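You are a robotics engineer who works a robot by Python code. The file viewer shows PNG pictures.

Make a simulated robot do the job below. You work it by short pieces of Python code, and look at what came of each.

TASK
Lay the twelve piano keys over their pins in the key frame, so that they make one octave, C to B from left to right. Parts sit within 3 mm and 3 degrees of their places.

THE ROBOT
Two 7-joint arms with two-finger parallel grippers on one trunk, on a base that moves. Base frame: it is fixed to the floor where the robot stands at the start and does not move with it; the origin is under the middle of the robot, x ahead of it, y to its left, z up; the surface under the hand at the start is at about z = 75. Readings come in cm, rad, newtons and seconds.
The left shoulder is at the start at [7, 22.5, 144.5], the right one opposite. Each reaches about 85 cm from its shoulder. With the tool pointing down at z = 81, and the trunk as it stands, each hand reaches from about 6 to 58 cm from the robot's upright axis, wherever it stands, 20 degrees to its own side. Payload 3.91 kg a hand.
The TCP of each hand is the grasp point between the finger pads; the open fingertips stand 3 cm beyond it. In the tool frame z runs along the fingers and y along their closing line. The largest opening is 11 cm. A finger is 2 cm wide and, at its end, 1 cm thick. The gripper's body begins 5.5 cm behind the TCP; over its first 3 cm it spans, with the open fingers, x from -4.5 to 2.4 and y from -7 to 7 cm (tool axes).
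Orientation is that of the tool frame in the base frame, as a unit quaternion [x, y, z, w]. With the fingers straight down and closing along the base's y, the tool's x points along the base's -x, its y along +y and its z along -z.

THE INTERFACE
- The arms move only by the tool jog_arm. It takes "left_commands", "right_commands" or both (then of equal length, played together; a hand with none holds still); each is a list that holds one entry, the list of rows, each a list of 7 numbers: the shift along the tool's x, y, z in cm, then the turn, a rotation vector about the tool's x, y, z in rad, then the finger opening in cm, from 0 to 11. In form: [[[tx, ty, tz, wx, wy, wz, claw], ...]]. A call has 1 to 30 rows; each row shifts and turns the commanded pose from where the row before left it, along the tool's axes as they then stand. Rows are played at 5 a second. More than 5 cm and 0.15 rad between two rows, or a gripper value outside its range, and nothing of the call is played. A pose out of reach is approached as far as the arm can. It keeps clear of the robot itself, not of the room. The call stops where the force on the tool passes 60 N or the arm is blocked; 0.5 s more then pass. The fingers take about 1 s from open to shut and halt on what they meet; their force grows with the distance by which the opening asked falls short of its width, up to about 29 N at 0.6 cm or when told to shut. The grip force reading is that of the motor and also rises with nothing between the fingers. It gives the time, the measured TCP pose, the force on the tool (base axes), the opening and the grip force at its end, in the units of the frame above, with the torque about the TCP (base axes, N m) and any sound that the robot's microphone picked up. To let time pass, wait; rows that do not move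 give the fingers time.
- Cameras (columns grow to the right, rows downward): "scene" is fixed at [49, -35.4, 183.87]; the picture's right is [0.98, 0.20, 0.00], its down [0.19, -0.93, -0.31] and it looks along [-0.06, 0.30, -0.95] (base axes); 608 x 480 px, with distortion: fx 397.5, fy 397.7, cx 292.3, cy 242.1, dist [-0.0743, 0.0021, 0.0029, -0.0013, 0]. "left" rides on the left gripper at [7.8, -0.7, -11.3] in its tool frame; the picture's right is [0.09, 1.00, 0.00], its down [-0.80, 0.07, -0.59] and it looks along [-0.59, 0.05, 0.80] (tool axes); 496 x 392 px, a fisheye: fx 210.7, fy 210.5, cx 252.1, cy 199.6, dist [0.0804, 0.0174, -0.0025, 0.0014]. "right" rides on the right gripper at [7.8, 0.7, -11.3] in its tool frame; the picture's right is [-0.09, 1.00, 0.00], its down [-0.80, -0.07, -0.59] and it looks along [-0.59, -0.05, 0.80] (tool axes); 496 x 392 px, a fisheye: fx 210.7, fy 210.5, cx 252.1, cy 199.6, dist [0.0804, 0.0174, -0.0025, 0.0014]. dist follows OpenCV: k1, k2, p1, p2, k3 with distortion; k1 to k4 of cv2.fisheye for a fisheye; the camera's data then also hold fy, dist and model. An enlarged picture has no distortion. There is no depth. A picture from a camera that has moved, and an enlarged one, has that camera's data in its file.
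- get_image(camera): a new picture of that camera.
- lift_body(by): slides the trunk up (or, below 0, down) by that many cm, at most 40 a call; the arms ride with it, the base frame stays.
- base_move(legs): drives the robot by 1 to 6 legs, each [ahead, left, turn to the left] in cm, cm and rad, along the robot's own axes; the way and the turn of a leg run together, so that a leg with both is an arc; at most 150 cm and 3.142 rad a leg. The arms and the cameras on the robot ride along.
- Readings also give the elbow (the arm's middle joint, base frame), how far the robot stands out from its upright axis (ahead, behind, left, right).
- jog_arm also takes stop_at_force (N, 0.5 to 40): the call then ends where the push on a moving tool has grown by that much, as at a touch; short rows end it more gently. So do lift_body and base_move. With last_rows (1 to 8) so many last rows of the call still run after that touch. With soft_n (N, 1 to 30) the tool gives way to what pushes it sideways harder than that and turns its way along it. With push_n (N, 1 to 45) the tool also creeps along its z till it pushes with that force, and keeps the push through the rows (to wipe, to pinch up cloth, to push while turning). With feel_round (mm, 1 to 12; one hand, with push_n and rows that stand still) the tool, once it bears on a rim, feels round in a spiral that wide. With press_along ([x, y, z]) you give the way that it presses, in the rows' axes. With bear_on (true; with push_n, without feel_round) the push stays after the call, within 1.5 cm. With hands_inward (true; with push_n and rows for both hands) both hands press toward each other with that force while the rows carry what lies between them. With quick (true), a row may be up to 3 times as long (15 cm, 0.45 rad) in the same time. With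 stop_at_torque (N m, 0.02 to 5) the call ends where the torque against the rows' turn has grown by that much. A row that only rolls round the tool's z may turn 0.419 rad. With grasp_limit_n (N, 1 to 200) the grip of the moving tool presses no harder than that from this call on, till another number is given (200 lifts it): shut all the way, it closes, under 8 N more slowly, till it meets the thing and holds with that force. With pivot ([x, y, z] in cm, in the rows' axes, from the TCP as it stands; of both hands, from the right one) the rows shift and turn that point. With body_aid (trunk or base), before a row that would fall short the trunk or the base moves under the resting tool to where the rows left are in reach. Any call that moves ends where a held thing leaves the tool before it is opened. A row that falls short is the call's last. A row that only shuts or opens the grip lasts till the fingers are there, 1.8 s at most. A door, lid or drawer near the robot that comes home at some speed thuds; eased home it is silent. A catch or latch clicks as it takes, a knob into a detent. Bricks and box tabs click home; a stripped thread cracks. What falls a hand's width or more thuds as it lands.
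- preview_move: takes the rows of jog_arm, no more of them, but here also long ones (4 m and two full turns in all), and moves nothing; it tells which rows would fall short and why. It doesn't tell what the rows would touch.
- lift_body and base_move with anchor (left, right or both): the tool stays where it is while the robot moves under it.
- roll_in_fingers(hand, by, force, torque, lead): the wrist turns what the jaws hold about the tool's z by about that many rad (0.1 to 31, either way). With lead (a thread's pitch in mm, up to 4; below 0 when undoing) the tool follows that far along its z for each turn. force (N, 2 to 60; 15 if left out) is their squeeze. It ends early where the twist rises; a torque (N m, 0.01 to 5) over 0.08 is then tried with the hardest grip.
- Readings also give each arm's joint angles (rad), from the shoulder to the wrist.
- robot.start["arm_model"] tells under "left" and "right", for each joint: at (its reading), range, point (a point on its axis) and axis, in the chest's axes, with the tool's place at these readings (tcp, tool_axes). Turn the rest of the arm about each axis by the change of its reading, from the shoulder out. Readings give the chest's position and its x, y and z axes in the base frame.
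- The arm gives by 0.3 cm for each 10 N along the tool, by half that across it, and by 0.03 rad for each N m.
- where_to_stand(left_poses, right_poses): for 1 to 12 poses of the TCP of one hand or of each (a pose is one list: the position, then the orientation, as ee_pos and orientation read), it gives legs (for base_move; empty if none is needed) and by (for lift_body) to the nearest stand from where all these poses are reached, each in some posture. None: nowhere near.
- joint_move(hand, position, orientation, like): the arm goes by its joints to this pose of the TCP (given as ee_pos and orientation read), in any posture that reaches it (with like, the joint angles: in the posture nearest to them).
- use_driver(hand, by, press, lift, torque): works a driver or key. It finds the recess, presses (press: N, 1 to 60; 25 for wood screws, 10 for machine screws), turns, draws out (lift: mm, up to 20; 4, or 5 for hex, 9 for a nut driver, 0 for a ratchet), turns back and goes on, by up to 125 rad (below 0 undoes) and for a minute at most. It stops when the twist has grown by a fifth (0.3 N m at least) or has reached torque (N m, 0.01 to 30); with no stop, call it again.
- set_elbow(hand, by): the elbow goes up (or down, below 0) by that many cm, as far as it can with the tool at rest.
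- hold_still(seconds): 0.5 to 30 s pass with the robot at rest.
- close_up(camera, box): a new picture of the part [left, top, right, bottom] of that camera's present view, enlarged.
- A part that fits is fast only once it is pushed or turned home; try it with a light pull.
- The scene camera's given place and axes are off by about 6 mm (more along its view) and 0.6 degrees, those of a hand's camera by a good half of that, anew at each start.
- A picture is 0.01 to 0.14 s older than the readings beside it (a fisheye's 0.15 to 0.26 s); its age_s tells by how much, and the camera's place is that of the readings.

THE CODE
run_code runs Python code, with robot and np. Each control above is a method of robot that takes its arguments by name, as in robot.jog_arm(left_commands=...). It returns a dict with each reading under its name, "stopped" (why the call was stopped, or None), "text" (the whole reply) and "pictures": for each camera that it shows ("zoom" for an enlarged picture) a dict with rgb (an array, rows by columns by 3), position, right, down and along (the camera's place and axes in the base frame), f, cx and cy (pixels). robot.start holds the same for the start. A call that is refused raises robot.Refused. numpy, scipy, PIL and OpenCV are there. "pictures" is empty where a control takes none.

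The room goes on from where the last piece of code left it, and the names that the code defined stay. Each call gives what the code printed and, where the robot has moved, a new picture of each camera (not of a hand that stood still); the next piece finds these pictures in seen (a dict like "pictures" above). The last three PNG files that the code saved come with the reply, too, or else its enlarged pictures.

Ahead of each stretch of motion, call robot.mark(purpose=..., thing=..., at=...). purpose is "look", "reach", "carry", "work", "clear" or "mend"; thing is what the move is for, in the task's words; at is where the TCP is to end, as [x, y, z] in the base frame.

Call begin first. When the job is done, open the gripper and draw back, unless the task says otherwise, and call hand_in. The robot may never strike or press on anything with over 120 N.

Request:
begin()

```text
The code runs in /workdir/runs/start0.
t: 0.0
left_ee_pos: [29.37, 23.34, 98.69]
left_orientation: [0.0, 1.0, 0.0, 0.0]
left_wrist_force: [-0.2, -0.1, 0.2]
left_torque: [0.02, 0.0, 0.02]
left_finger_gap: 11.02
left_finger_force: 0.0
left_joint angles: [-0.541, -0.016, 0.026, 2.166, 0.003, -1.625, -0.033]
left_elbow: [-6.87, 22.03, 117.85]
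right_ee_pos: [36.76, -7.35, 107.47]
right_orientation: [0.0, 1.0, 0.0, 0.0]
right_wrist_force: [0.1, 0.1, 0.3]
right_torque: [-0.01, 0.04, -0.01]
right_finger_gap: 11.01
right_finger_force: 0.1
right_joint angles: [-0.112, -0.028, -0.398, 2.059, -0.178, -1.97, 0.557]
right_elbow: [5.37, -21.08, 114.37]
trunk travel left (down, up): [-94.0, 0.0]
robot x, y, heading: [0.16, -0.23, -0.002]
stands out: [41.9, 26.5, 30.2, 28.3]
chest position: [0.26, 0.03, 144.5]
chest axes: [[1.0, 0.0, -0.0017], [0.0, 1.0, -0.0004], [0.0017, 0.0004, 1.0]]
at 0 s; pictures: scene, right, left
```

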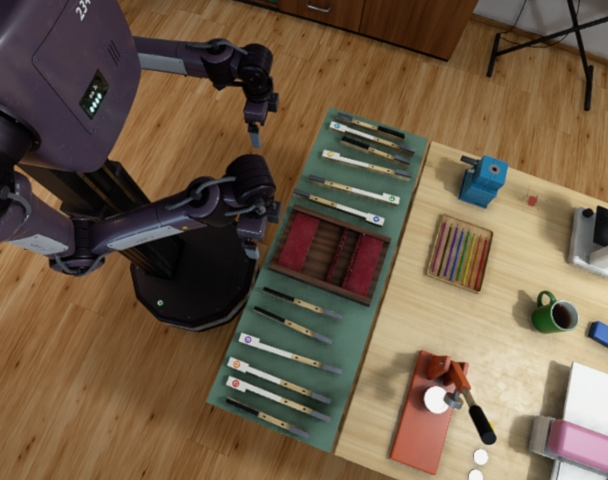

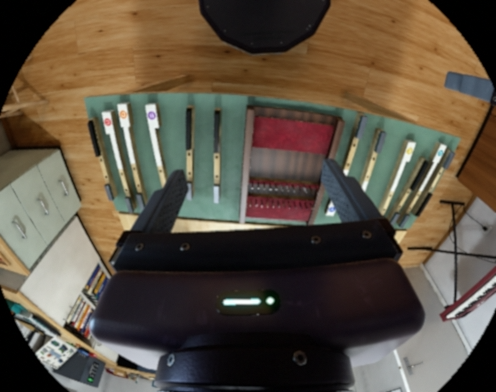

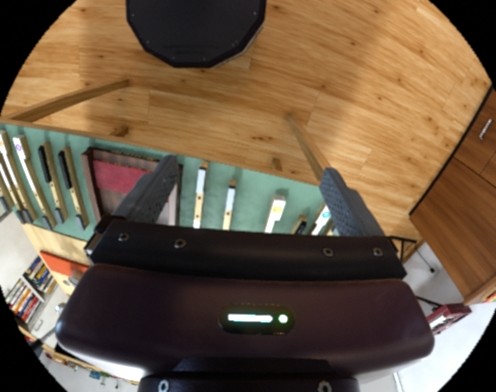

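```python
import numpy as np, cv2, json
from PIL import Image
print(robot.start.keys())
for k,v in robot.start['pictures'].items():
    print(k,{a:(b if a!='rgb' else b.shape) for a,b in v.items()})
print(robot.start['arm_model'])
z1=robot.close_up(camera='scene',box=[260,195,400,315])
z2=robot.close_up(camera='scene',box=[285,100,435,235])
z3=robot.close_up(camera='scene',box=[205,275,365,445])
for z in (z1,z2,z3):
    print({a:(b if a!='rgb' else b.shape) for a,b in z['pictures']['zoom'].items()})
print(z1['text'])
```

```text
dict_keys(['stopped', 'text', 't', 'left_ee_pos', 'left_orientation', 'left_wrist_force', 'left_torque', 'left_finger_gap', 'left_finger_force', 'left_joint angles', 'left_elbow', 'right_ee_pos', 'right_orientation', 'right_wrist_force', 'right_torque', 'right_finger_gap', 'right_finger_force', 'right_joint angles', 'right_elbow', 'trunk travel left (down, up)', 'robot x, y, heading', 'stands out', 'chest position', 'chest axes', 'pictures', 'arm_model'])
scene {'position': array([ 49.  , -35.4 , 183.87]), 'right': array([0.9794, 0.202 , 0.    ]), 'down': array([ 0.1921, -0.9315, -0.3088]), 'along': array([-0.0624,  0.3025, -0.9511]), 'f': 397.5, 'cx': 292.3, 'cy': 242.1, 'fy': 397.7, 'dist': array([-0.0743,  0.0021,  0.0029, -0.0013,  0.    ]), 'model': 'radial', 'age_s': 0.081, 'rgb': (480, 608, 3)}
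right {'position': array([ 28.92,  -6.71, 118.77]), 'right': array([ 8.810e-02,  9.961e-01, -3.000e-04]), 'down': array([ 0.8011, -0.0706,  0.5944]), 'along': array([ 0.592 , -0.0527, -0.8042]), 'f': 210.7, 'cx': 252.1, 'cy': 199.6, 'fy': 210.5, 'dist': array([ 0.0804,  0.0174, -0.0025,  0.0014]), 'model': 'fisheye', 'age_s': 0.168, 'rgb': (392, 496, 3)}
left {'position': array([ 21.67,  22.54, 109.99]), 'right': array([-8.680e-02,  9.962e-01,  2.000e-04]), 'down': array([0.8017, 0.0697, 0.5937]), 'along': array([ 0.5915,  0.0517, -0.8047]), 'f': 210.7, 'cx': 252.1, 'cy': 199.6, 'fy': 210.5, 'dist': array([ 0.0804,  0.0174, -0.0025,  0.0014]), 'model': 'fisheye', 'age_s': 0.178, 'rgb': (392, 496, 3)}
{'left': {'at': [-0.54105, -0.01536, 0.02548, 2.16648, 0.00384, -1.62455, -0.03351], 'range': [[-1.15192, 2.96706], [-0.40143, 2.56563], [-2.56563, 2.56563], [0.03491, 2.51327], [-1.46608, 1.46608], [-2.00713, 2.00713], [-3.00197, 3.00197]], 'point': [[6.75, 15.44, 0.04], [6.75, 22.44, 0.04], [2.13, 22.3, -7.68], [-6.94, 22.04, -26.73], [21.61, 22.89, -27.12], [29.1, 23.14, -26.7], [29.11, 23.14, -32.2]], 'axis': [[0.0, -1.0, -0.0004], [0.8581, 0.0002, -0.5136], [0.5135, 0.015, 0.858], [0.0297, -0.9996, -0.0003], [-0.0561, -0.002, 0.9984], [0.0334, -0.9994, -0.0001], [-0.0023, -0.0002, 1.0]], 'slides': [False, False, False, False, False, False, False], 'tcp': [29.14, 23.14, -45.7], 'tool_axes': [[-1.0, 0.0, -0.0023], [0.0, 1.0, 0.0002], [0.0023, 0.0002, -1.0]]}, 'right': {'at': [-0.11205, -0.0274, -0.39724, 2.05896, -0.1782, -1.97065, 0.55693], 'range': [[-1.15192, 2.96706], [-0.40143, 2.56563], [-2.56563, 2.56563], [0.03491, 2.51327], [-1.46608, 1.46608], [-2.00713, 2.00713], [-3.00197, 3.00197]], 'point': [[6.75, -15.56, 0.02], [6.75, -22.56, 0.02], [5.76, -22.31, -8.92],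 [5.28, -20.95, -29.97], [30.52, -11.18, -20.81], [36.38, -7.53, -17.88], [36.39, -7.52, -23.38]], 'axis': [[0.0, -1.0, -0.0004], [-0.9939, 0.0, 0.1101], [-0.11, 0.0279, -0.9935], [0.3818, -0.9217, -0.0682], [0.3331, 0.206, -0.9201], [0.5285, -0.8489, 0.0013], [0.0029, 0.0003, -1.0]], 'slides': [False, False, False, False, False, False, False], 'tcp': [36.43, -7.52, -36.88], 'tool_axes': [[-1.0, 0.0, -0.0029], [0.0, 1.0, 0.0003], [0.0029, 0.0003, -1.0]]}}
{'position': array([ 49.  , -35.4 , 183.87]), 'right': array([0.9794, 0.202 , 0.    ]), 'down': array([ 0.1921, -0.9315, -0.3088]), 'along': array([-0.0624,  0.3025, -0.9511]), 'f': 1579.0, 'cx': 152.5, 'cy': 188.7, 'age_s': 0.081, 'rgb': (480, 608, 3)}
{'position': array([ 49.  , -35.4 , 183.87]), 'right': array([0.9794, 0.202 , 0.    ]), 'down': array([ 0.1921, -0.9315, -0.3088]), 'along': array([-0.0624,  0.3025, -0.9511]), 'f': 1376.5, 'cx': 63.4, 'cy': 504.5, 'age_s': 0.081, 'rgb': (480, 608, 3)}
{'position': array([ 49.  , -35.4 , 183.87]), 'right': array([0.9794, 0.202 , 0.    ]), 'down': array([ 0.1921, -0.9315, -0.3088]), 'along': array([-0.0624,  0.3025, -0.9511]), 'f': 1098.4, 'cx': 324.0, 'cy': -91.0, 'age_s': 0.081, 'rgb': (480, 608, 3)}
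3.97 times; it has an f, cx and cy of its own
at 0 s; pictures: 002_zoom.png, 003_zoom.png, 004_zoom.png
```

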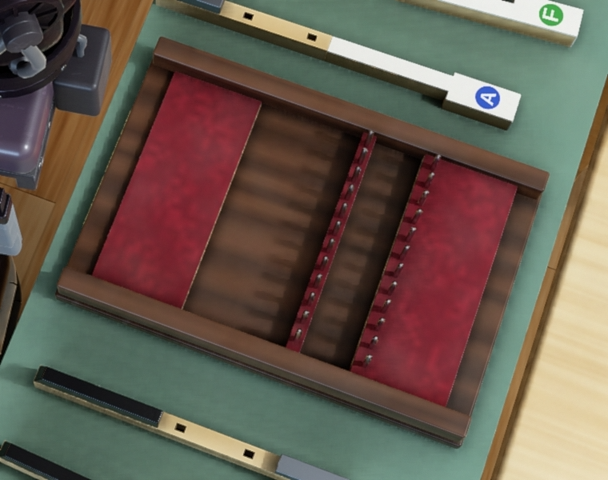

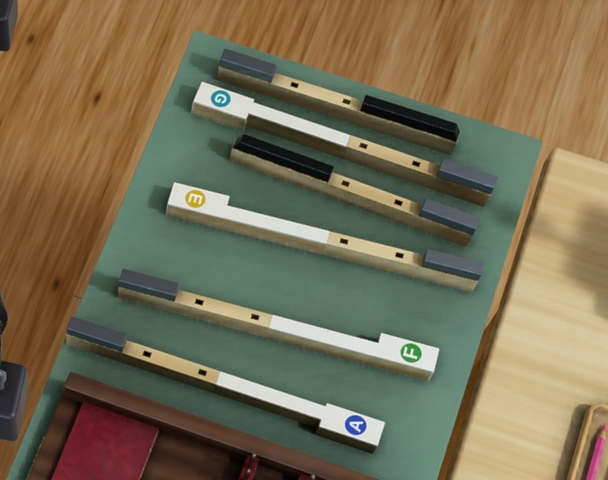

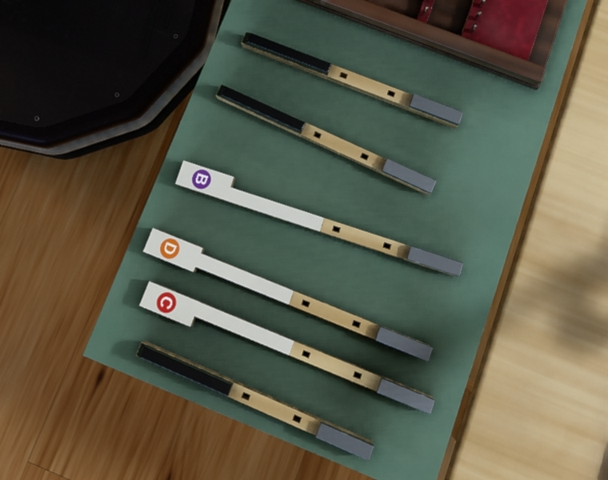

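```python
def cu(cam,box):
    return robot.close_up(camera=cam,box=box)['pictures']['zoom']
def ray(p,u,v):
    u=np.atleast_1d(np.asarray(u,float));v=np.atleast_1d(np.asarray(v,float))
    f=p['f'];fy=p.get('fy',f)
    K=np.array([[f,0,p['cx']],[0,fy,p['cy']],[0,0,1]])
    pts=np.stack([u,v],1).reshape(-1,1,2)
    if p.get('model')=='fisheye':
        n=cv2.fisheye.undistortPoints(pts,K,np.array(p['dist'])).reshape(-1,2)
    elif p.get('model')=='radial':
        n=cv2.undistortPoints(pts,K,np.array(p['dist'])).reshape(-1,2)
    else:
        n=np.stack([(u-p['cx'])/f,(v-p['cy'])/fy],1)
    d=n[:,:1]*p['right']+n[:,1:]*p['down']+p['along']
    return d/np.linalg.norm(d,axis=1,keepdims=True)
def hit(p,u,v,z):
    d=ray(p,u,v); t=(z-p['position'][2])/d[:,2]
    return (p['position']+d*t[:,None]).squeeze()
def proj(p,X):
    X=np.asarray(X,float); sh=X.shape[:-1]
    D=X.reshape(-1,3)-p['position']
    c=np.stack([D@p['right'],D@p['down'],D@p['along']],1)
    f=p['f'];fy=p.get('fy',f)
    if p.get('model')=='fisheye':
        r=np.hypot(c[:,0],c[:,1]);th=np.arctan2(r,c[:,2]);k=p['dist']
        td=th*(1+k[0]*th**2+k[1]*th**4+k[2]*th**6+k[3]*th**8)
        x=c[:,0]/np.maximum(r,1e-9)*td;y=c[:,1]/np.maximum(r,1e-9)*td
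    else:
        x=c[:,0]/c[:,2];y=c[:,1]/c[:,2]
        if p.get('model')=='radial':
            k1,k2,p1,p2,k3=p['dist'];r2=x*x+y*y;s=1+k1*r2+k2*r2**2+k3*r2**3
            x,y=x*s+2*p1*x*y+p2*(r2+2*x*x),y*s+p1*(r2+2*y*y)+2*p2*x*y
    return np.stack([x*f+p['cx'],y*fy+p['cy']],1).reshape(sh+(2,))
def save(im,name,s=1):
    im=np.ascontiguousarray(im)
    if s!=1: im=cv2.resize(im,None,fx=s,fy=s,interpolation=cv2.INTER_CUBIC)
    Image.fromarray(im).save(name)
S0=robot.start['pictures']
zs_pins=cu('scene',[315,220,395,300])
zr_frame=cu('right',[235,100,350,230])
zr_pins=cu('right',[240,160,330,225])
for z in (zs_pins,zr_frame,zr_pins): print({a:(b if a!='rgb' else b.shape) for a,b in z.items()})
save(zs_pins['rgb'],'a.png',2);save(zr_frame['rgb'],'b.png',2);save(zr_pins['rgb'],'c.png',2)
```

```text
{'position': array([ 49.  , -35.4 , 183.87]), 'right': array([0.9794, 0.202 , 0.    ]), 'down': array([ 0.1921, -0.9315, -0.3088]), 'along': array([-0.0624,  0.3025, -0.9511]), 'f': 2373.0, 'cx': -72.7, 'cy': 132.9, 'age_s': 0.081, 'rgb': (480, 608, 3)}
{'position': array([ 28.92,  -6.71, 118.77]), 'right': array([ 8.810e-02,  9.961e-01, -3.000e-04]), 'down': array([ 0.8011, -0.0706,  0.5944]), 'along': array([ 0.592 , -0.0527, -0.8042]), 'f': 723.7, 'cx': 90.2, 'cy': 384.6, 'age_s': 0.168, 'rgb': (496, 496, 3)}
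{'position': array([ 28.92,  -6.71, 118.77]), 'right': array([ 8.810e-02,  9.961e-01, -3.000e-04]), 'down': array([ 0.8011, -0.0706,  0.5944]), 'along': array([ 0.592 , -0.0527, -0.8042]), 'f': 1116.2, 'cx': 64.6, 'cy': 287.6, 'age_s': 0.168, 'rgb': (496, 496, 3)}
at 0 s; pictures: a.png, b.png, c.png
```

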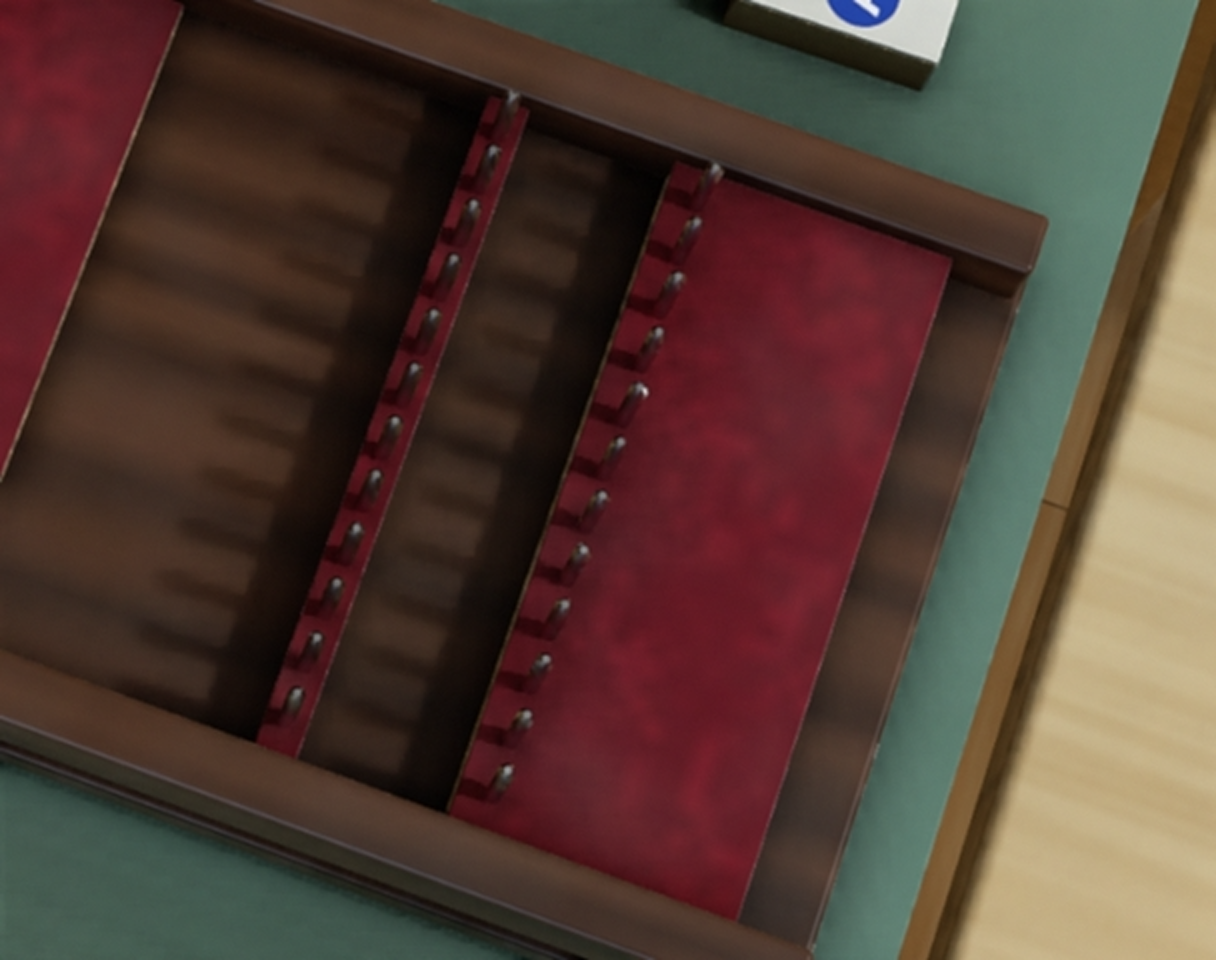

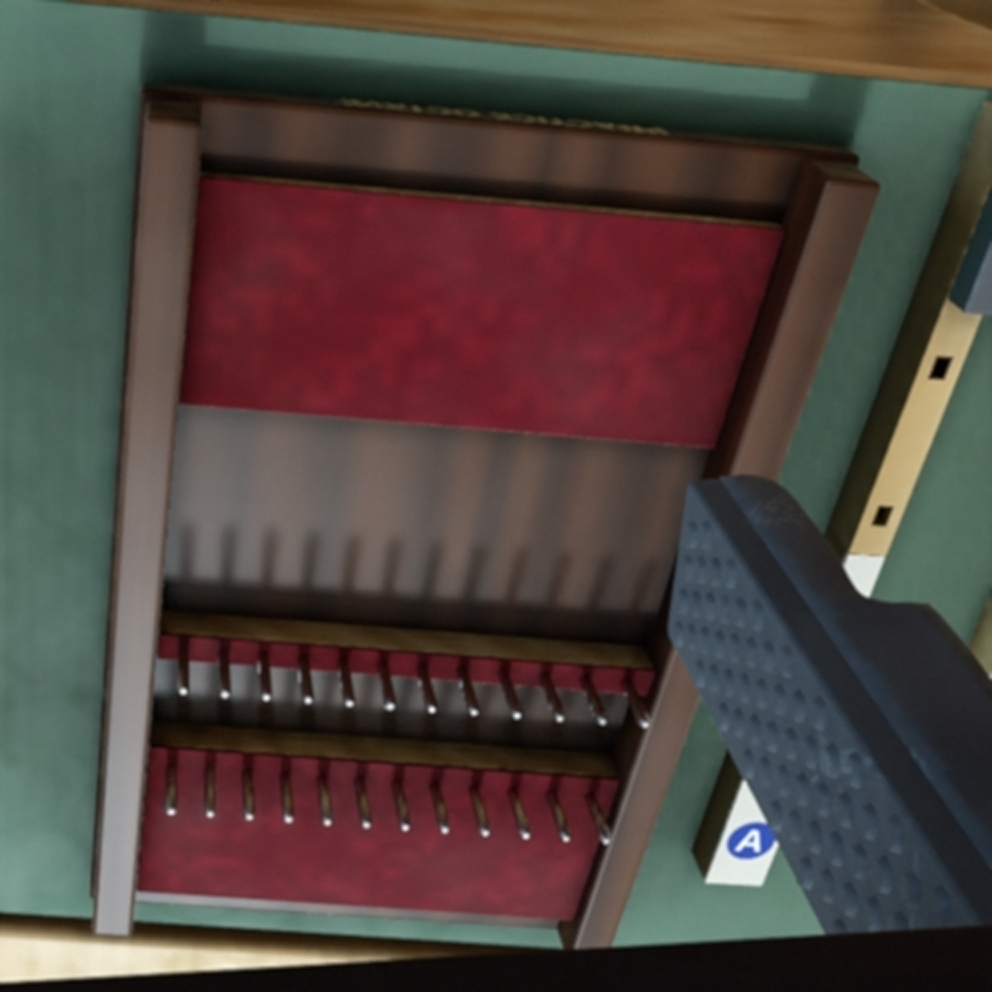

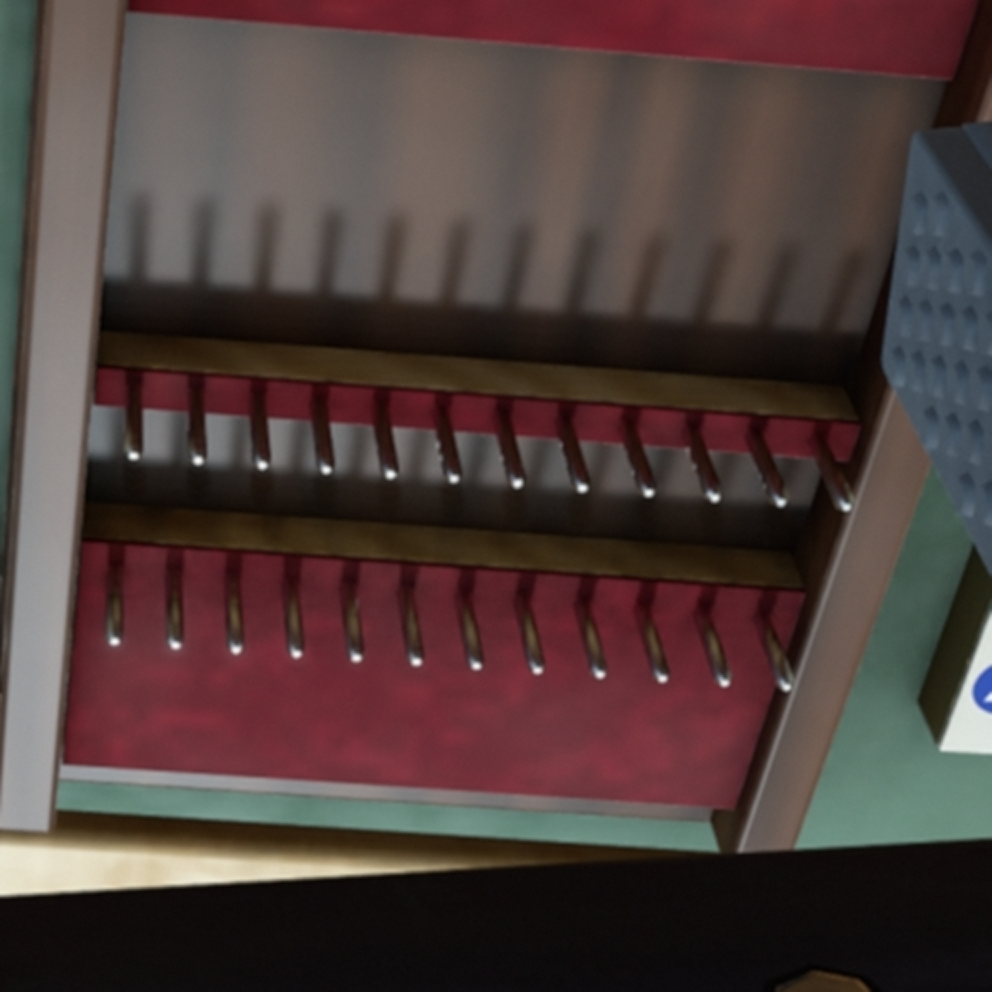

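```python
np.set_printoptions(precision=3,suppress=True,linewidth=160)
def tri(obs):
    A=np.zeros((3,3));b=np.zeros(3);R=[]
    for p,u,v in obs:
        d=ray(p,u,v)[0];M=np.eye(3)-np.outer(d,d);A+=M;b+=M@p['position'];R.append((M,p['position']))
    X=np.linalg.solve(A,b)
    return X,[float(np.linalg.norm(M@(X-o))) for M,o in R]
h=lambda a:(np.array(a,float)+.5)/2-.5
sF=h([(294,695),(314,640),(335,585),(355,530),(374,477),(394,423),(413,370),(432,316),(452,261),(472,206),(492,152),(513,98)])
sB=h([(505,770),(524,716),(542,661),(561,606),(580,551),(599,497),(618,444),(638,390),(656,334),(676,279),(694,224),(714,171)])
rF=h([(133,456),(198,460),(262,465),(326,469),(390,474),(453,479),(517,483),(582,488),(648,492),(713,497),(780,502),(846,506)])
rB=h([(114,641),(175,645),(236,649),(296,653),(356,657),(416,661),(476,665),(537,669),(599,674),(662,678),(724,682),(786,686)])
for s,r in ((sF,rF),(sB,rB)):
    for a,b in zip(s,r):
        print(tri([(zs_pins,*a),(zr_pins,*b)]))
print('felt corners')
for a,b in [((449,812),(82,542)),((673,163),(803,590)),((738,918),(65,763)),((950,258),(735,808)),((257,742),(96,367)),((487,96),(858,422))]:
    print(tri([(zs_pins,*h(a)),(zr_pins,*h(b))]))
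z1p=z1['pictures']['zoom'];z2p=z2['pictures']['zoom'];z3p=z3['pictures']['zoom']
for a,b in [((93,274),(201,177)),((174,72),(781,227)),((184,307),(181,403)),((261,101),(716,447))]:
    print(tri([(z1p,*a),(zr_frame,*h(b))]))
zr_keys=cu('right',[135,95,235,210]); zr_keys2=cu('right',[80,95,170,215])
zs_k=cu('scene',[245,280,350,350])
save(zr_keys['rgb'],'a.png',2);save(zr_keys2['rgb'],'b.png',2);save(zs_k['rgb'],'c.png',2)
```

```text
(array([54.151, -9.531, 79.735]), [0.7045354647797049, 0.7045354647797056])
(array([54.351, -8.196, 79.785]), [0.705205962171584, 0.7052059621716035])
(array([54.566, -6.869, 79.858]), [0.690412864748202, 0.6904128647482004])
(array([54.761, -5.54 , 79.925]), [0.6738776192910876, 0.6738776192910922])
(array([54.949, -4.238, 80.02 ]), [0.6823937427957112, 0.6823937427957104])
(array([55.149, -2.93 , 80.117]), [0.6616830075929485, 0.6616830075929465])
(array([55.338, -1.617, 80.182]), [0.6585814779272696, 0.658581477927272])
(array([55.521, -0.291, 80.296]), [0.6538991667401427, 0.6538991667401405])
(array([55.724,  1.077, 80.354]), [0.6365005537210926, 0.636500553721096])
(array([55.926,  2.427, 80.452]), [0.6082133543294463, 0.6082133543294471])
(array([56.139,  3.796, 80.524]), [0.6060886699787154, 0.6060886699787101])
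(array([56.38 ,  5.185, 80.528]), [0.585051445505647, 0.5850514455056559])
(array([ 59.018, -10.325,  79.766]), [0.6401583744863064, 0.6401583744863015])
(array([59.225, -9.008, 79.798]), [0.6572587993471618, 0.6572587993471626])
(array([59.399, -7.684, 79.878]), [0.6672653313476916, 0.667265331347704])
(array([59.59 , -6.365, 79.947]), [0.6569486045881612, 0.6569486045881565])
(array([59.781, -5.043, 80.019]), [0.6425688100658579, 0.6425688100658602])
(array([59.981, -3.726, 80.075]), [0.6342408360490783, 0.63424083604908])
(array([60.19 , -2.414, 80.118]), [0.632483645586404, 0.6324836455864026])
(array([60.418, -1.068, 80.143]), [0.6226906672916319, 0.62269066729163])
(array([60.583,  0.282, 80.284]), [0.6102293162395841, 0.6102293162395873])
(array([60.811,  1.669, 80.313]), [0.6029274873539338, 0.6029274873539302])
(array([60.989,  3.027, 80.404]), [0.5889749968750604, 0.5889749968750667])
(array([61.232,  4.396, 80.41 ]), [0.5861254031160973, 0.586125403116114])
felt corners
(array([ 58.175, -10.961,  77.103]), [0.605710258870577, 0.6057102588705752])
(array([60.544,  5.325, 77.908]), [0.5659412514422165, 0.5659412514422133])
(array([ 64.978, -12.041,  76.951]), [0.5628250407866023, 0.5628250407865986])
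(array([67.311,  4.333, 77.752]), [0.5455767375613694, 0.5455767375613719])
(array([ 53.625, -10.208,  76.973]), [0.6225120197698557, 0.622512019769855])
(array([55.939,  6.027, 78.11 ]), [0.5681909538461107, 0.5681909538461041])
(array([39.42 , -7.591, 75.784]), [0.6003874037883872, 0.6003874037883846])
(array([41.813,  7.937, 78.048]), [0.642559359265591, 0.642559359265593])
(array([46.112, -8.695, 75.816]), [0.5134427361842989, 0.5134427361842934])
(array([48.391,  7.199, 77.529]), [0.6388598165432194, 0.6388598165432116])
at 0 s; pictures: a.png, b.png, c.png
```

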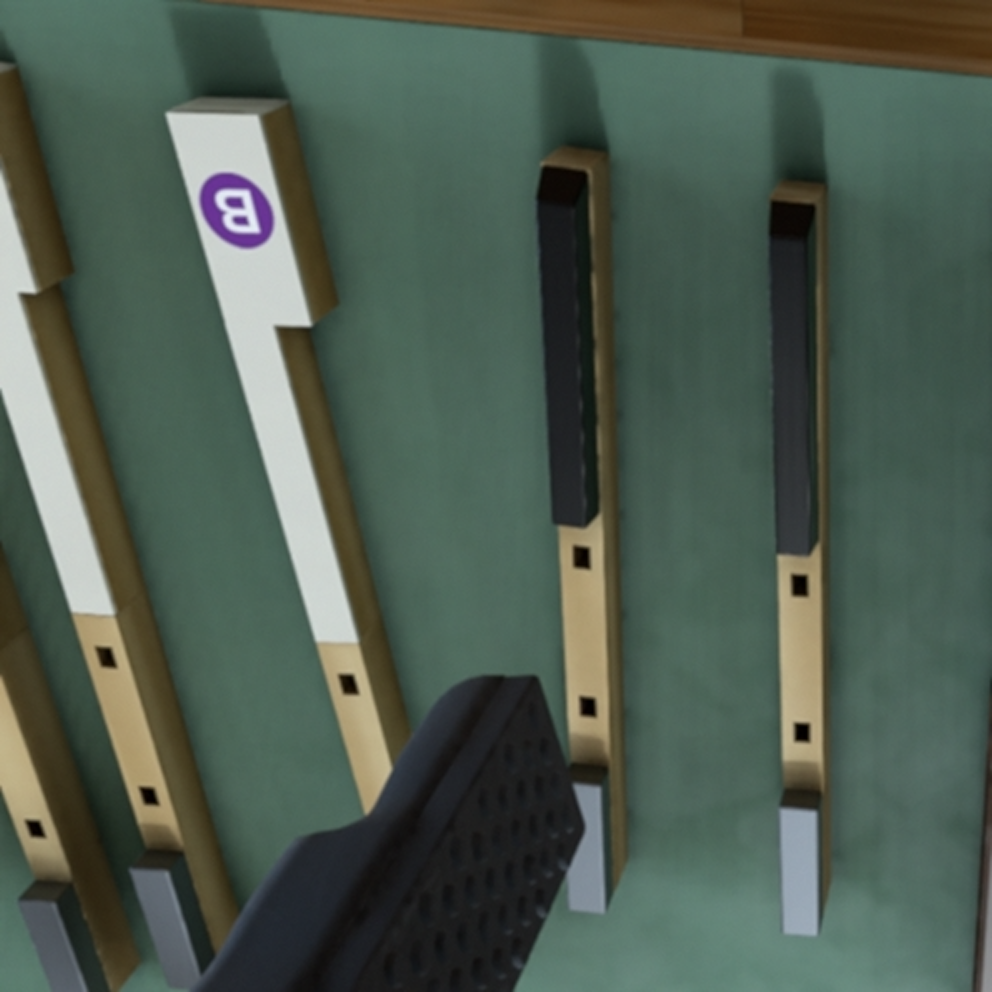

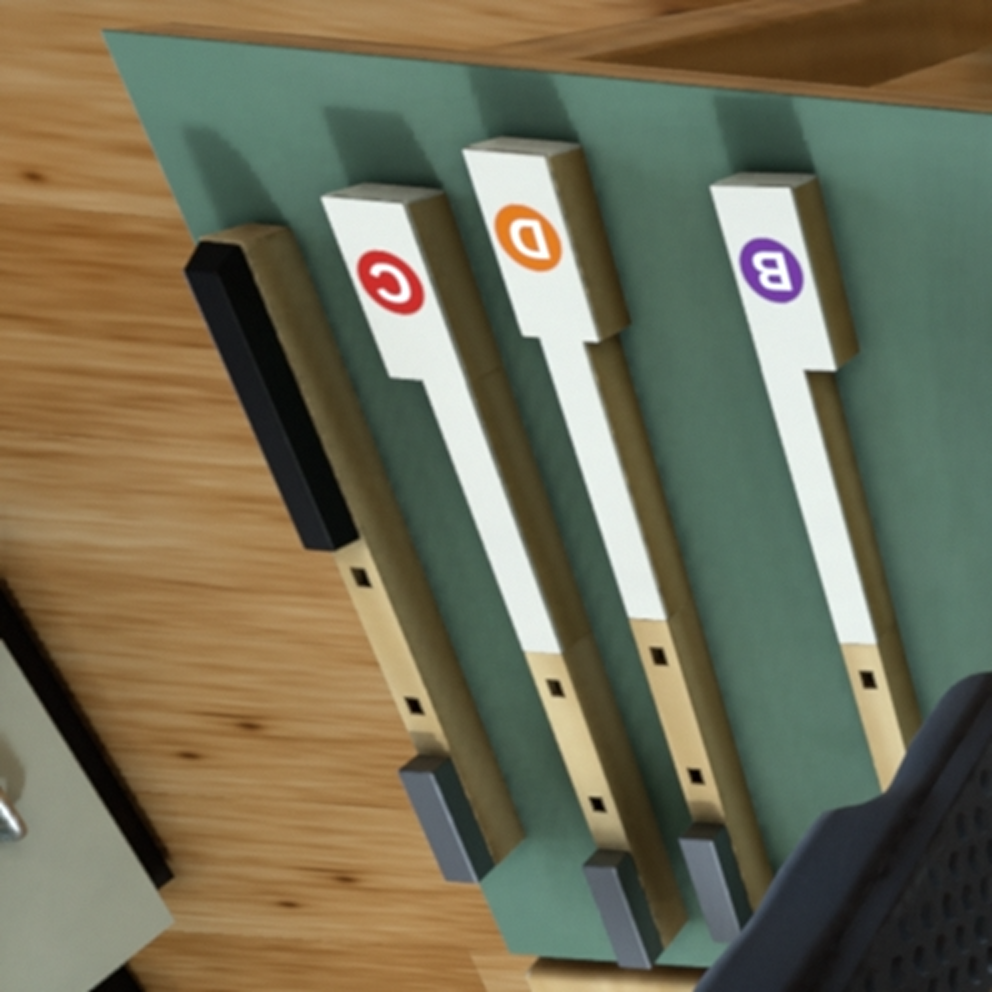

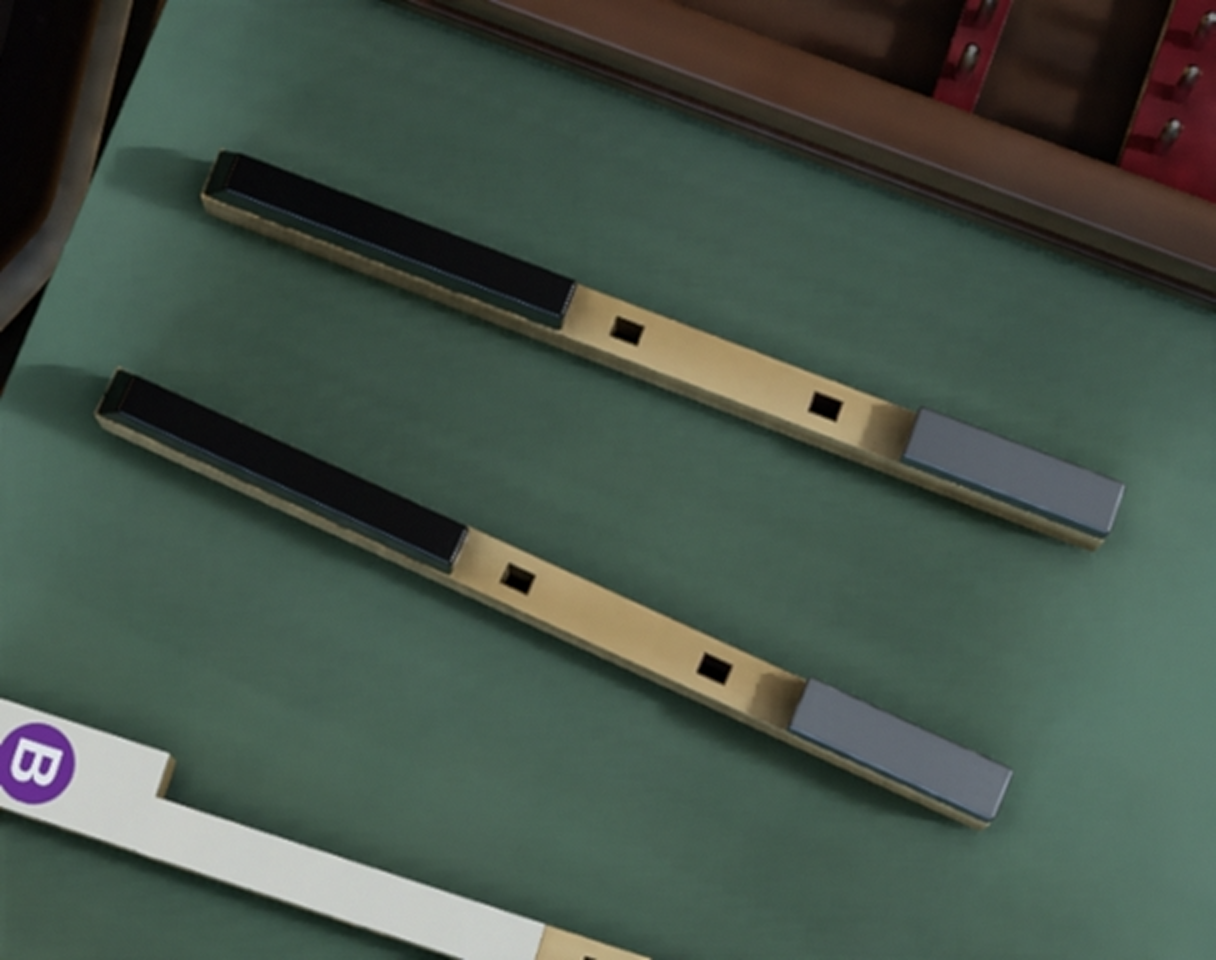

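```python
import time
from scipy.spatial.transform import Rotation as Rot
from scipy.optimize import least_squares
from scipy import ndimage as ndi
class View:
    def __init__(s,cam,boxes,reading=None):
        s.cam=cam; s.tiles=[cu(cam,[int(round(q)) for q in b]) for b in boxes]; s.reading=reading
        p=s.tiles[0]
        s.p0=np.array(p['position'],float)
        s.R0=Rot.from_matrix(np.stack([p['right'],p['down'],p['along']],1)).as_matrix()
        s.p=s.p0.copy(); s.R=s.R0.copy()
    def add(s,b): s.tiles.append(cu(s.cam,[int(round(q)) for q in b]))
    def norm(s,X):
        c=(np.asarray(X,float)-s.p)@s.R
        return c[...,:2]/np.maximum(c[...,2:],1e-3)
    def dirs(s,n):
        n=np.asarray(n,float); d=np.concatenate([n,np.ones(n.shape[:-1]+(1,))],-1)@s.R.T
        return d/np.linalg.norm(d,axis=-1,keepdims=True)
    def hit(s,n,z):
        d=s.dirs(n); return s.p+d*((z-s.p[2])/d[...,2:])
    def samp(s,n):
        sh=n.shape[:-1]; n=n.reshape(-1,2); out=np.full((len(n),3),np.nan,np.float32); best=np.full(len(n),-1.)
        d=np.concatenate([n,np.ones((len(n),1))],1)@s.R0.T
        for t in s.tiles:
            if np.allclose(t['along'],s.tiles[0]['along'],atol=2e-3): m=n
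            else:
                c=d@np.stack([t['right'],t['down'],t['along']],1); m=c[:,:2]/np.maximum(c[:,2:],1e-3)
            u=m[:,0]*t['f']+t['cx'];v=m[:,1]*t['f']+t['cy'];H,W=t['rgb'].shape[:2]
            mg=np.minimum(np.minimum(u,W-1-u),np.minimum(v,H-1-v))
            sc=np.where(mg>1,mg,-2)
            k=sc>best
            if k.any():
                for ch in range(3): out[k,ch]=ndi.map_coordinates(t['rgb'][...,ch].astype(np.float32),[v[k],u[k]],order=1)
                best[k]=sc[k]
        return out.reshape(sh+(3,))
    def ortho(s,x0,x1,y0,y1,z,ppc):
        # picture up = +x, picture right = -y
        xs=x1-np.arange(int((x1-x0)*ppc))/ppc; ys=y1-np.arange(int((y1-y0)*ppc))/ppc
        Y,X=np.meshgrid(ys,xs); P=np.stack([X,Y,np.full_like(X,z)],-1)
        return np.nan_to_num(s.samp(s.norm(P))).clip(0,255).astype(np.uint8)
def grid(l,t,r,b,w,hh,ov=6):
    nx=max(1,int(np.ceil((r-l-ov)/(w-ov))));ny=max(1,int(np.ceil((b-t-ov)/(hh-ov))))
    xs=np.linspace(l,r-w,nx) if nx>1 else [(l+r-w)/2]; ys=np.linspace(t,b-hh,ny) if ny>1 else [(t+b-hh)/2]
    return [[x,y,x+w,y+hh] for y in ys for x in xs]
t0=time.time()
VS=View('scene',grid(200,100,440,455,101,80))
VR0=View('right',grid(80,90,465,235,82,82),robot.start)
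VL0=View('left',grid(0,120,360,240,82,82),robot.start)
print(time.time()-t0,len(VS.tiles),len(VR0.tiles),len(VL0.tiles))
for t in VR0.tiles+VL0.tiles: print(t['f'],t['cx'],t['cy'],t['along'],t['rgb'].shape)
save(VS.ortho(26,78,-46,44,77,14),'a.png');save(VR0.ortho(26,78,-46,44,77,14),'b.png');save(VL0.ortho(26,78,-46,44,77,14),'c.png')
print({k:v for k,v in robot.start.items() if k not in('pictures','arm_model','text')})
```

```text
25.92109751701355 15 10 10
809.2 860.3 577.9 [ 0.592 -0.053 -0.804] (496, 496, 3)
1078.6 563.5 637.7 [ 0.592 -0.053 -0.804] (496, 496, 3)
1128.8 123.7 644.9 [ 0.592 -0.053 -0.804] (496, 496, 3)
956.7 -255.1 612.7 [ 0.592 -0.053 -0.804] (496, 496, 3)
628.9 -434.6 533.5 [ 0.592 -0.053 -0.804] (496, 496, 3)
910.1 903.8 277.7 [ 0.592 -0.053 -0.804] (496, 496, 3)
1179.2 574.7 282.0 [ 0.592 -0.053 -0.804] (496, 496, 3)
1232.7 120.0 282.6 [ 0.592 -0.053 -0.804] (496, 496, 3)
1053.3 -279.6 280.1 [ 0.592 -0.053 -0.804] (496, 496, 3)
724.3 -498.2 274.7 [ 0.592 -0.053 -0.804] (496, 496, 3)
505.3 982.6 398.6 [ 0.592  0.052 -0.805] (496, 496, 3)
820.3 908.9 441.0 [ 0.592  0.052 -0.805] (496, 496, 3)
1095.7 658.7 473.4 [ 0.592  0.052 -0.805] (496, 496, 3)
1214.4 266.9 481.7 [ 0.592  0.052 -0.805] (496, 496, 3)
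1110.6 -137.1 474.7 [ 0.592  0.052 -0.805] (496, 496, 3)
547.5 1023.3 250.4 [ 0.592  0.052 -0.805] (496, 496, 3)
870.4 934.1 251.0 [ 0.592  0.052 -0.805] (496, 496, 3)
1135.9 664.1 251.3 [ 0.592  0.052 -0.805] (496, 496, 3)
1248.1 267.1 251.6 [ 0.592  0.052 -0.805] (496, 496, 3)
1152.0 -142.1 251.7 [ 0.592  0.052 -0.805] (496, 496, 3)
{'stopped': None, 't': 0.0, 'left_ee_pos': [29.37, 23.34, 98.69], 'left_orientation': [0.0, 1.0, 0.0, 0.0], 'left_wrist_force': [-0.2, -0.1, 0.2], 'left_torque': [0.02, 0.0, 0.02], 'left_finger_gap': 11.02, 'left_finger_force': 0.0, 'left_joint angles': [-0.541, -0.016, 0.026, 2.166, 0.003, -1.625, -0.033], 'left_elbow': [-6.87, 22.03, 117.85], 'right_ee_pos': [36.76, -7.35, 107.47], 'right_orientation': [0.0, 1.0, 0.0, 0.0], 'right_wrist_force': [0.1, 0.1, 0.3], 'right_torque': [-0.01, 0.04, -0.01], 'right_finger_gap': 11.01, 'right_finger_force': 0.1, 'right_joint angles': [-0.112, -0.028, -0.398, 2.059, -0.178, -1.97, 0.557], 'right_elbow': [5.37, -21.08, 114.37], 'trunk travel left (down, up)': [-94.0, 0.0], 'robot x, y, heading': [0.16, -0.23, -0.002], 'stands out': [41.9, 26.5, 30.2, 28.3], 'chest position': [0.26, 0.03, 144.5], 'chest axes': [[1.0, 0.0, -0.0017], [0.0, 1.0, -0.0004], [0.0017, 0.0004, 1.0]]}
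at 0 s; pictures: a.png, b.png, c.png
```

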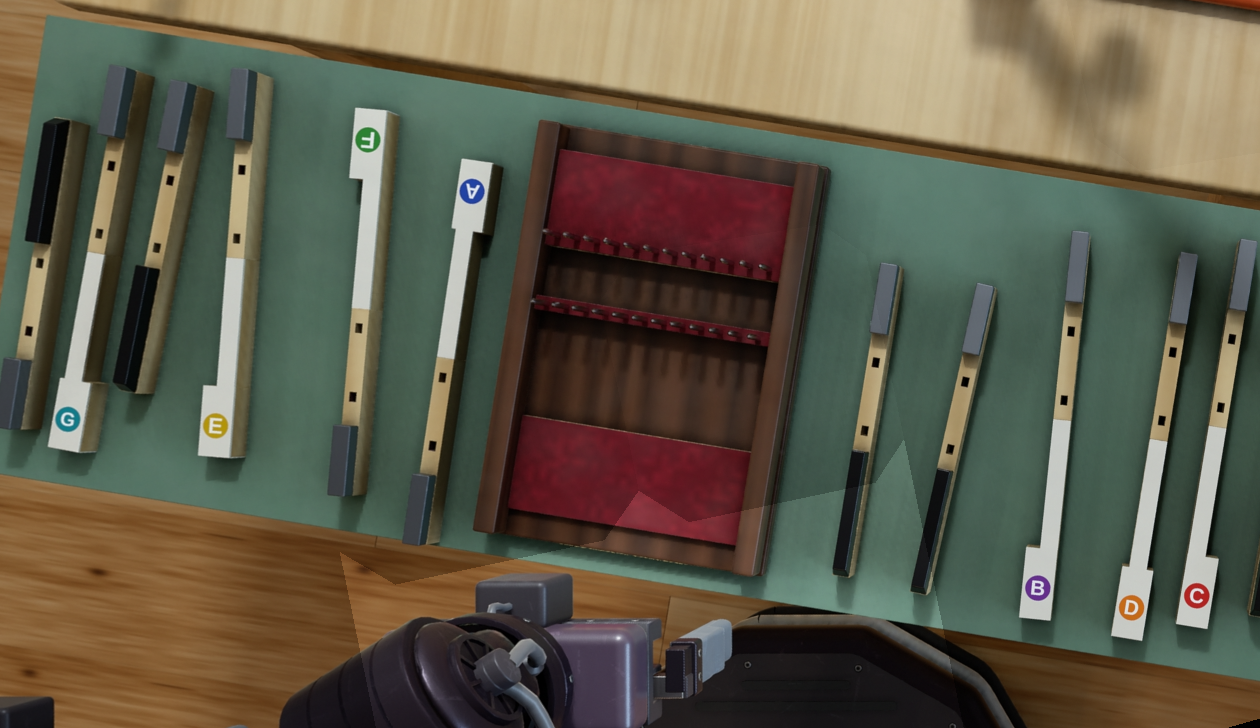

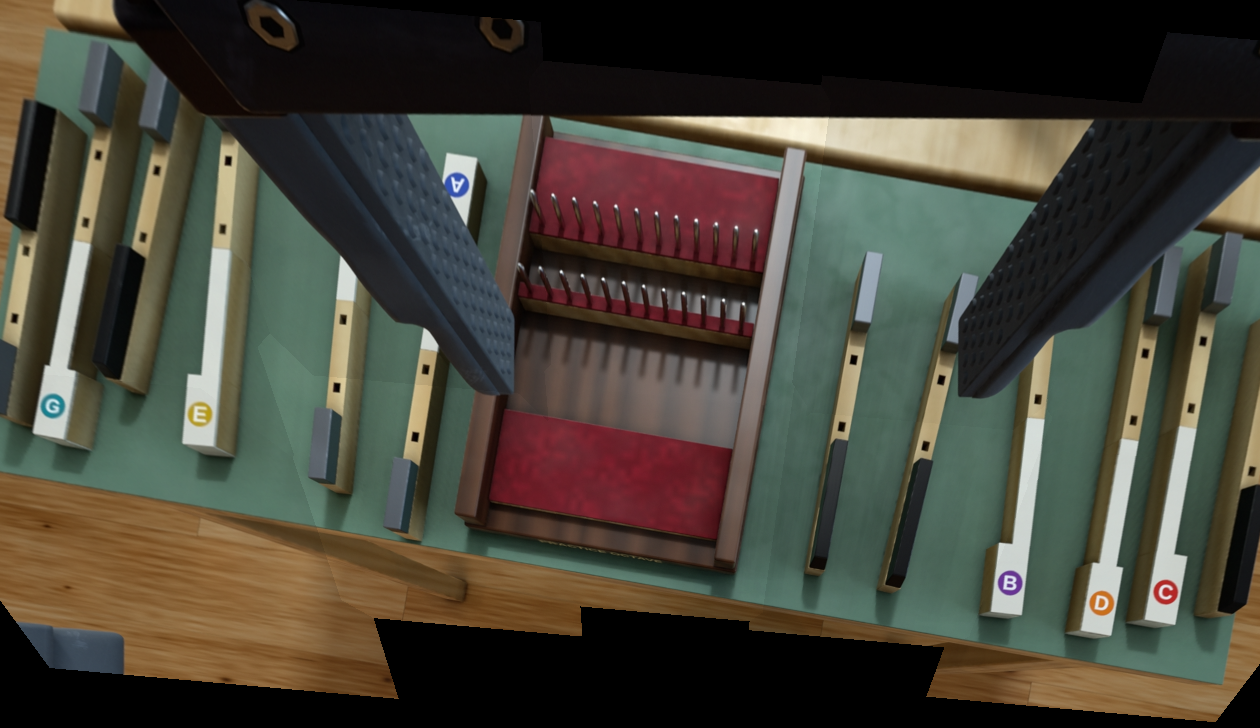

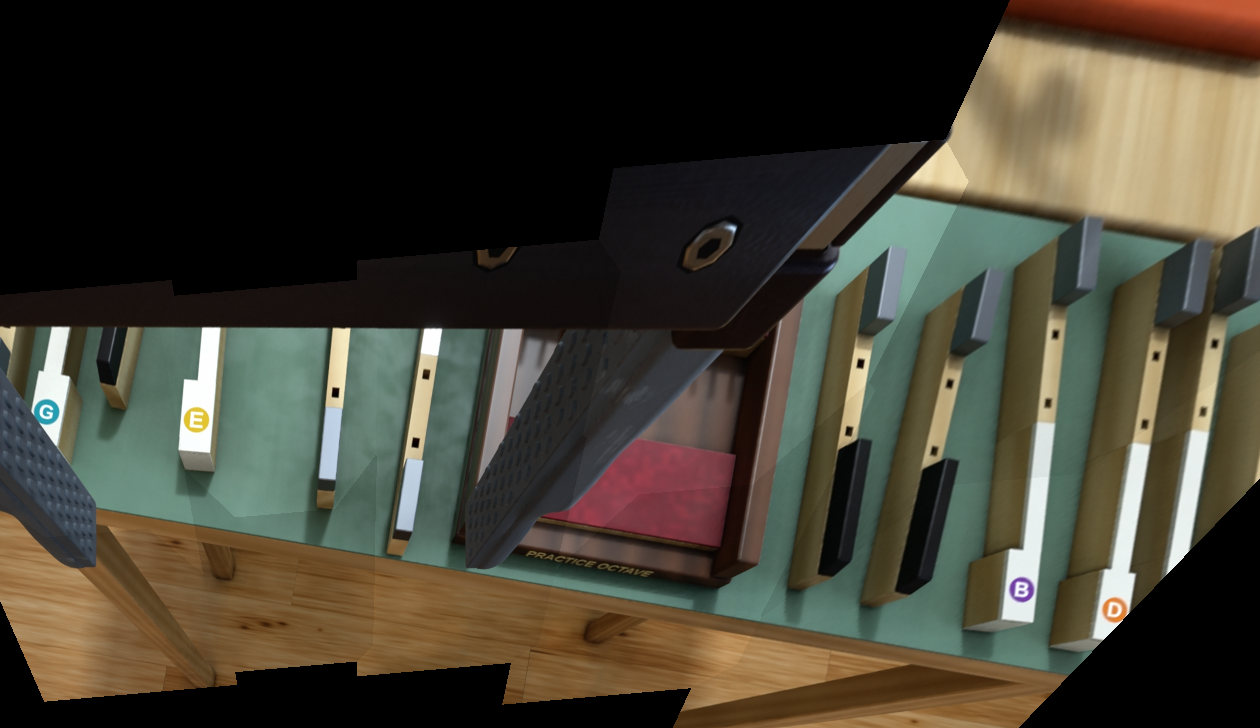

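```python
o2w=lambda u,v:np.array([78-v/14,44-u/14,77.])
def refine_blob(V,P,half=0.55,ppc=60,hy=None):
    P=np.array(P,float); hy=hy or half
    for it in range(4):
        a=np.arange(-half,half+1e-9,1/ppc);b=np.arange(-hy,hy+1e-9,1/ppc);X,Y=np.meshgrid(a,b,indexing='ij')
        Q=P+np.stack([X,Y,0*X],-1);g=V.samp(V.norm(Q))[...,0]
        if np.isnan(g).any(): return None
        lo=np.percentile(g,5);hi=np.percentile(g,80)
        m=g<(lo+hi)/2;lab,n=ndi.label(m)
        if n==0: return None
        cs=[(np.hypot(X[lab==i].mean(),Y[lab==i].mean()),i) for i in range(1,n+1) if (lab==i).sum()>0.05*ppc*ppc]
        if not cs: return None
        m=lab==min(cs)[1]
        P=P+[X[m].mean(),Y[m].mean(),0]
    return P,m.sum()/ppc**2
# (front hole, back hole)
HS={'k5':[(39,263),(29,331)],'G':[(99,233),(111,166)],'k4':[(156,247),(170,180)],'E':[(236,238),(241,170)],'F':[(359,328),(353,397)],'A':[(442,377),(432,445)],
 'k1':[(865,430),(876,362)],'k2':[(950,449),(965,381)],'B':[(1064,400),(1071,331)],'D':[(1161,420),(1172,352)],'C':[(1220,407),(1231,339)]}
HR={'k5':[(25,251),(14,318)],'G':[(86,222),(98,155)],'k4':[(143,237),(157,171)],'E':[(222,229),(228,161)],'F':[(343,319),(336,387)],'A':[(425,369),(415,437)],
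 'k1':[(841,427),(853,359)],'k2':[(925,446),(941,379)],'B':[(1038,399),None],'D':[(1133,420),(1145,353)],'C':[(1191,408),(1203,341)],'k3':[(1251,470),None]}
HL={'F':[None,(335,392)],'A':[(426,373),(415,442)],'k1':[(849,430),(860,363)],'k2':[(934,451),(949,383)],'B':[(1047,402),(1055,334)],'D':[(1144,424),(1156,356)],'C':[(1203,411),(1214,343)]}
OB=[]
for nm,V,H in (('S',VS,HS),('R',VR0,HR),('L',VL0,HL)):
    for k,pp in H.items():
        for j,q in enumerate(pp):
            if q is None: continue
            r=refine_blob(V,o2w(*q)); OB.append((nm,k,j,V.norm(r[0])))
for j,q in enumerate([(245,396),(297,418)]):
    r=refine_blob(VS,hit(z3p,*q,77)); OB.append(('S','k3',j,VS.norm(r[0]))); print(r)
r=refine_blob(VR0,hit(zr_keys2,*h((414,705)),77)); OB.append(('R','k3',1,VR0.norm(r[0]))); print(r)
nn=lambda p,uv:(np.array(uv,float)-[p['cx'],p['cy']])/p['f']
PO=[]
for j,(s,r) in enumerate(((sF,rF),(sB,rB))):
    for i in range(12):
        PO.append(('S',11-i,j,nn(zs_pins,s[i])));PO.append(('R',11-i,j,nn(zr_pins,r[i])))
names=['k5','G','k4','E','F','A','k1','k2','B','D','C','k3']
Vs={'S':VS,'R':VR0,'L':VL0}
k0=[]
for k in names:
    a,b=[VS.hit([o[3] for o in OB if o[:3]==('S',k,j)][0],77) for j in (0,1)]
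    k0+=[*(a+b)[:2]/2,np.arctan2(*(b-a)[1::-1])]
x0=np.r_[np.zeros(18),k0,77,5.0, 57.7,-2.6,-0.15,80,1.37]
def setc(x):
    for i,nm in enumerate('SRL'):
        V=Vs[nm];V.p=V.p0+V.R0@x[6*i:6*i+3];V.R=V.R0@Rot.from_rotvec(x[6*i+3:6*i+6]).as_matrix()
def res(x):
    setc(x);r=[];zt,dh,fx,fy,fa,zp,pit=x[54:]
    for nm,k,j,n in OB:
        cx,cy,a=x[18+3*names.index(k):][:3];s=(j-.5)*dh
        r+=list((Vs[nm].norm([cx+s*np.cos(a),cy+s*np.sin(a),zt])-n)/({'S':2e-4,'R':4e-4,'L':4e-4}[nm]*(1+n@n)))
    for nm,i,j,n in PO:
        s=(j-.5)*dh;t=(5.5-i)*pit
        r+=list((Vs[nm].norm([fx+s*np.cos(fa)-t*np.sin(fa),fy+s*np.sin(fa)+t*np.cos(fa),zp])-n)/{'S':8e-4,'R':1.5e-3}[nm])
    r+=list(x[:18]/np.r_[.4,.4,.7,[.007]*3,[.22]*3,[.004]*3,[.22]*3,[.004]*3])
    return np.array(r)
sol=least_squares(res,x0);x=sol.x;r=res(x)
print(np.sqrt((r[:-18]**2).mean()),np.abs(r).max());print(x[:18].reshape(3,6));print(x[54:])
sd=np.sqrt(np.diag(np.linalg.inv(sol.jac.T@sol.jac)));print(sd[:21],sd[54:])
KP={k:x[18+3*i:21+3*i].copy() for i,k in enumerate(names)}
for k in names: print(k,KP[k],np.degrees(KP[k][2]))
xBA=x.copy()
```

```text
(array([ 44.372, -47.677,  77.   ]), np.float64(0.3219444444444444))
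(array([ 49.234, -48.557,  77.   ]), np.float64(0.33555555555555555))
(array([ 49.115, -46.325,  77.   ]), np.float64(0.2961111111111111))
0.4175937508443318 2.265487037736244
[[ 0.15  -0.443  0.62   0.005  0.004  0.006]
 [-0.269  0.054 -0.498  0.003 -0.    -0.004]
 [ 0.07  -0.032  0.494 -0.    -0.002 -0.002]]
[76.715  4.93  57.773 -2.202 -0.169 80.165  1.374]
[0.298 0.272 0.521 0.002 0.003 0.003 0.164 0.164 0.155 0.002 0.002 0.002 0.19  0.174 0.162 0.003 0.002 0.002 0.281 0.31  0.008] [0.307 0.033 0.262 0.178 0.003 0.289 0.009]
k5 [57.461 42.919  2.971] 170.24971728326096
G [64.388 37.765 -0.186] -10.669184375118357
k4 [63.326 33.589 -0.203] -11.616967252258103
E [63.996 28.142 -0.083] -4.755600889910236
F [52.605 19.867  3.045] 174.45148924143902
A [49.038 14.029  2.988] 171.21165699578714
k1 [ 49.896 -16.94   -0.172] -9.85881579565362
k2 [ 48.491 -23.176  -0.228] -13.073091888960034
B [ 51.979 -31.046  -0.109] -6.219585187475132
D [ 50.462 -38.143  -0.168] -9.610618026854747
C [ 51.369 -42.35   -0.17 ] -9.74767073609159
k3 [ 46.785 -46.857  -0.188] -10.751733266806774
at 0 s; pictures: none, as the robot has not moved
```

```python
fr1=cu('right',[125,160,207,242]);fr2=cu('right',[308,150,390,232])
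fl1=cu('left',[105,148,187,230]);fl2=cu('left',[308,160,390,242])
save(np.hstack([fr1['rgb'],fr2['rgb']]),'a.png',1.5);save(np.hstack([fl1['rgb'],fl2['rgb']]),'b.png',1.5)
g1=cu('scene',[225,85,305,155]);g2=cu('scene',[215,195,295,265])
save(np.hstack([g1['rgb'],g2['rgb']]),'c.png',1.3)
```

```text
at 0 s; pictures: a.png, b.png, c.png
```

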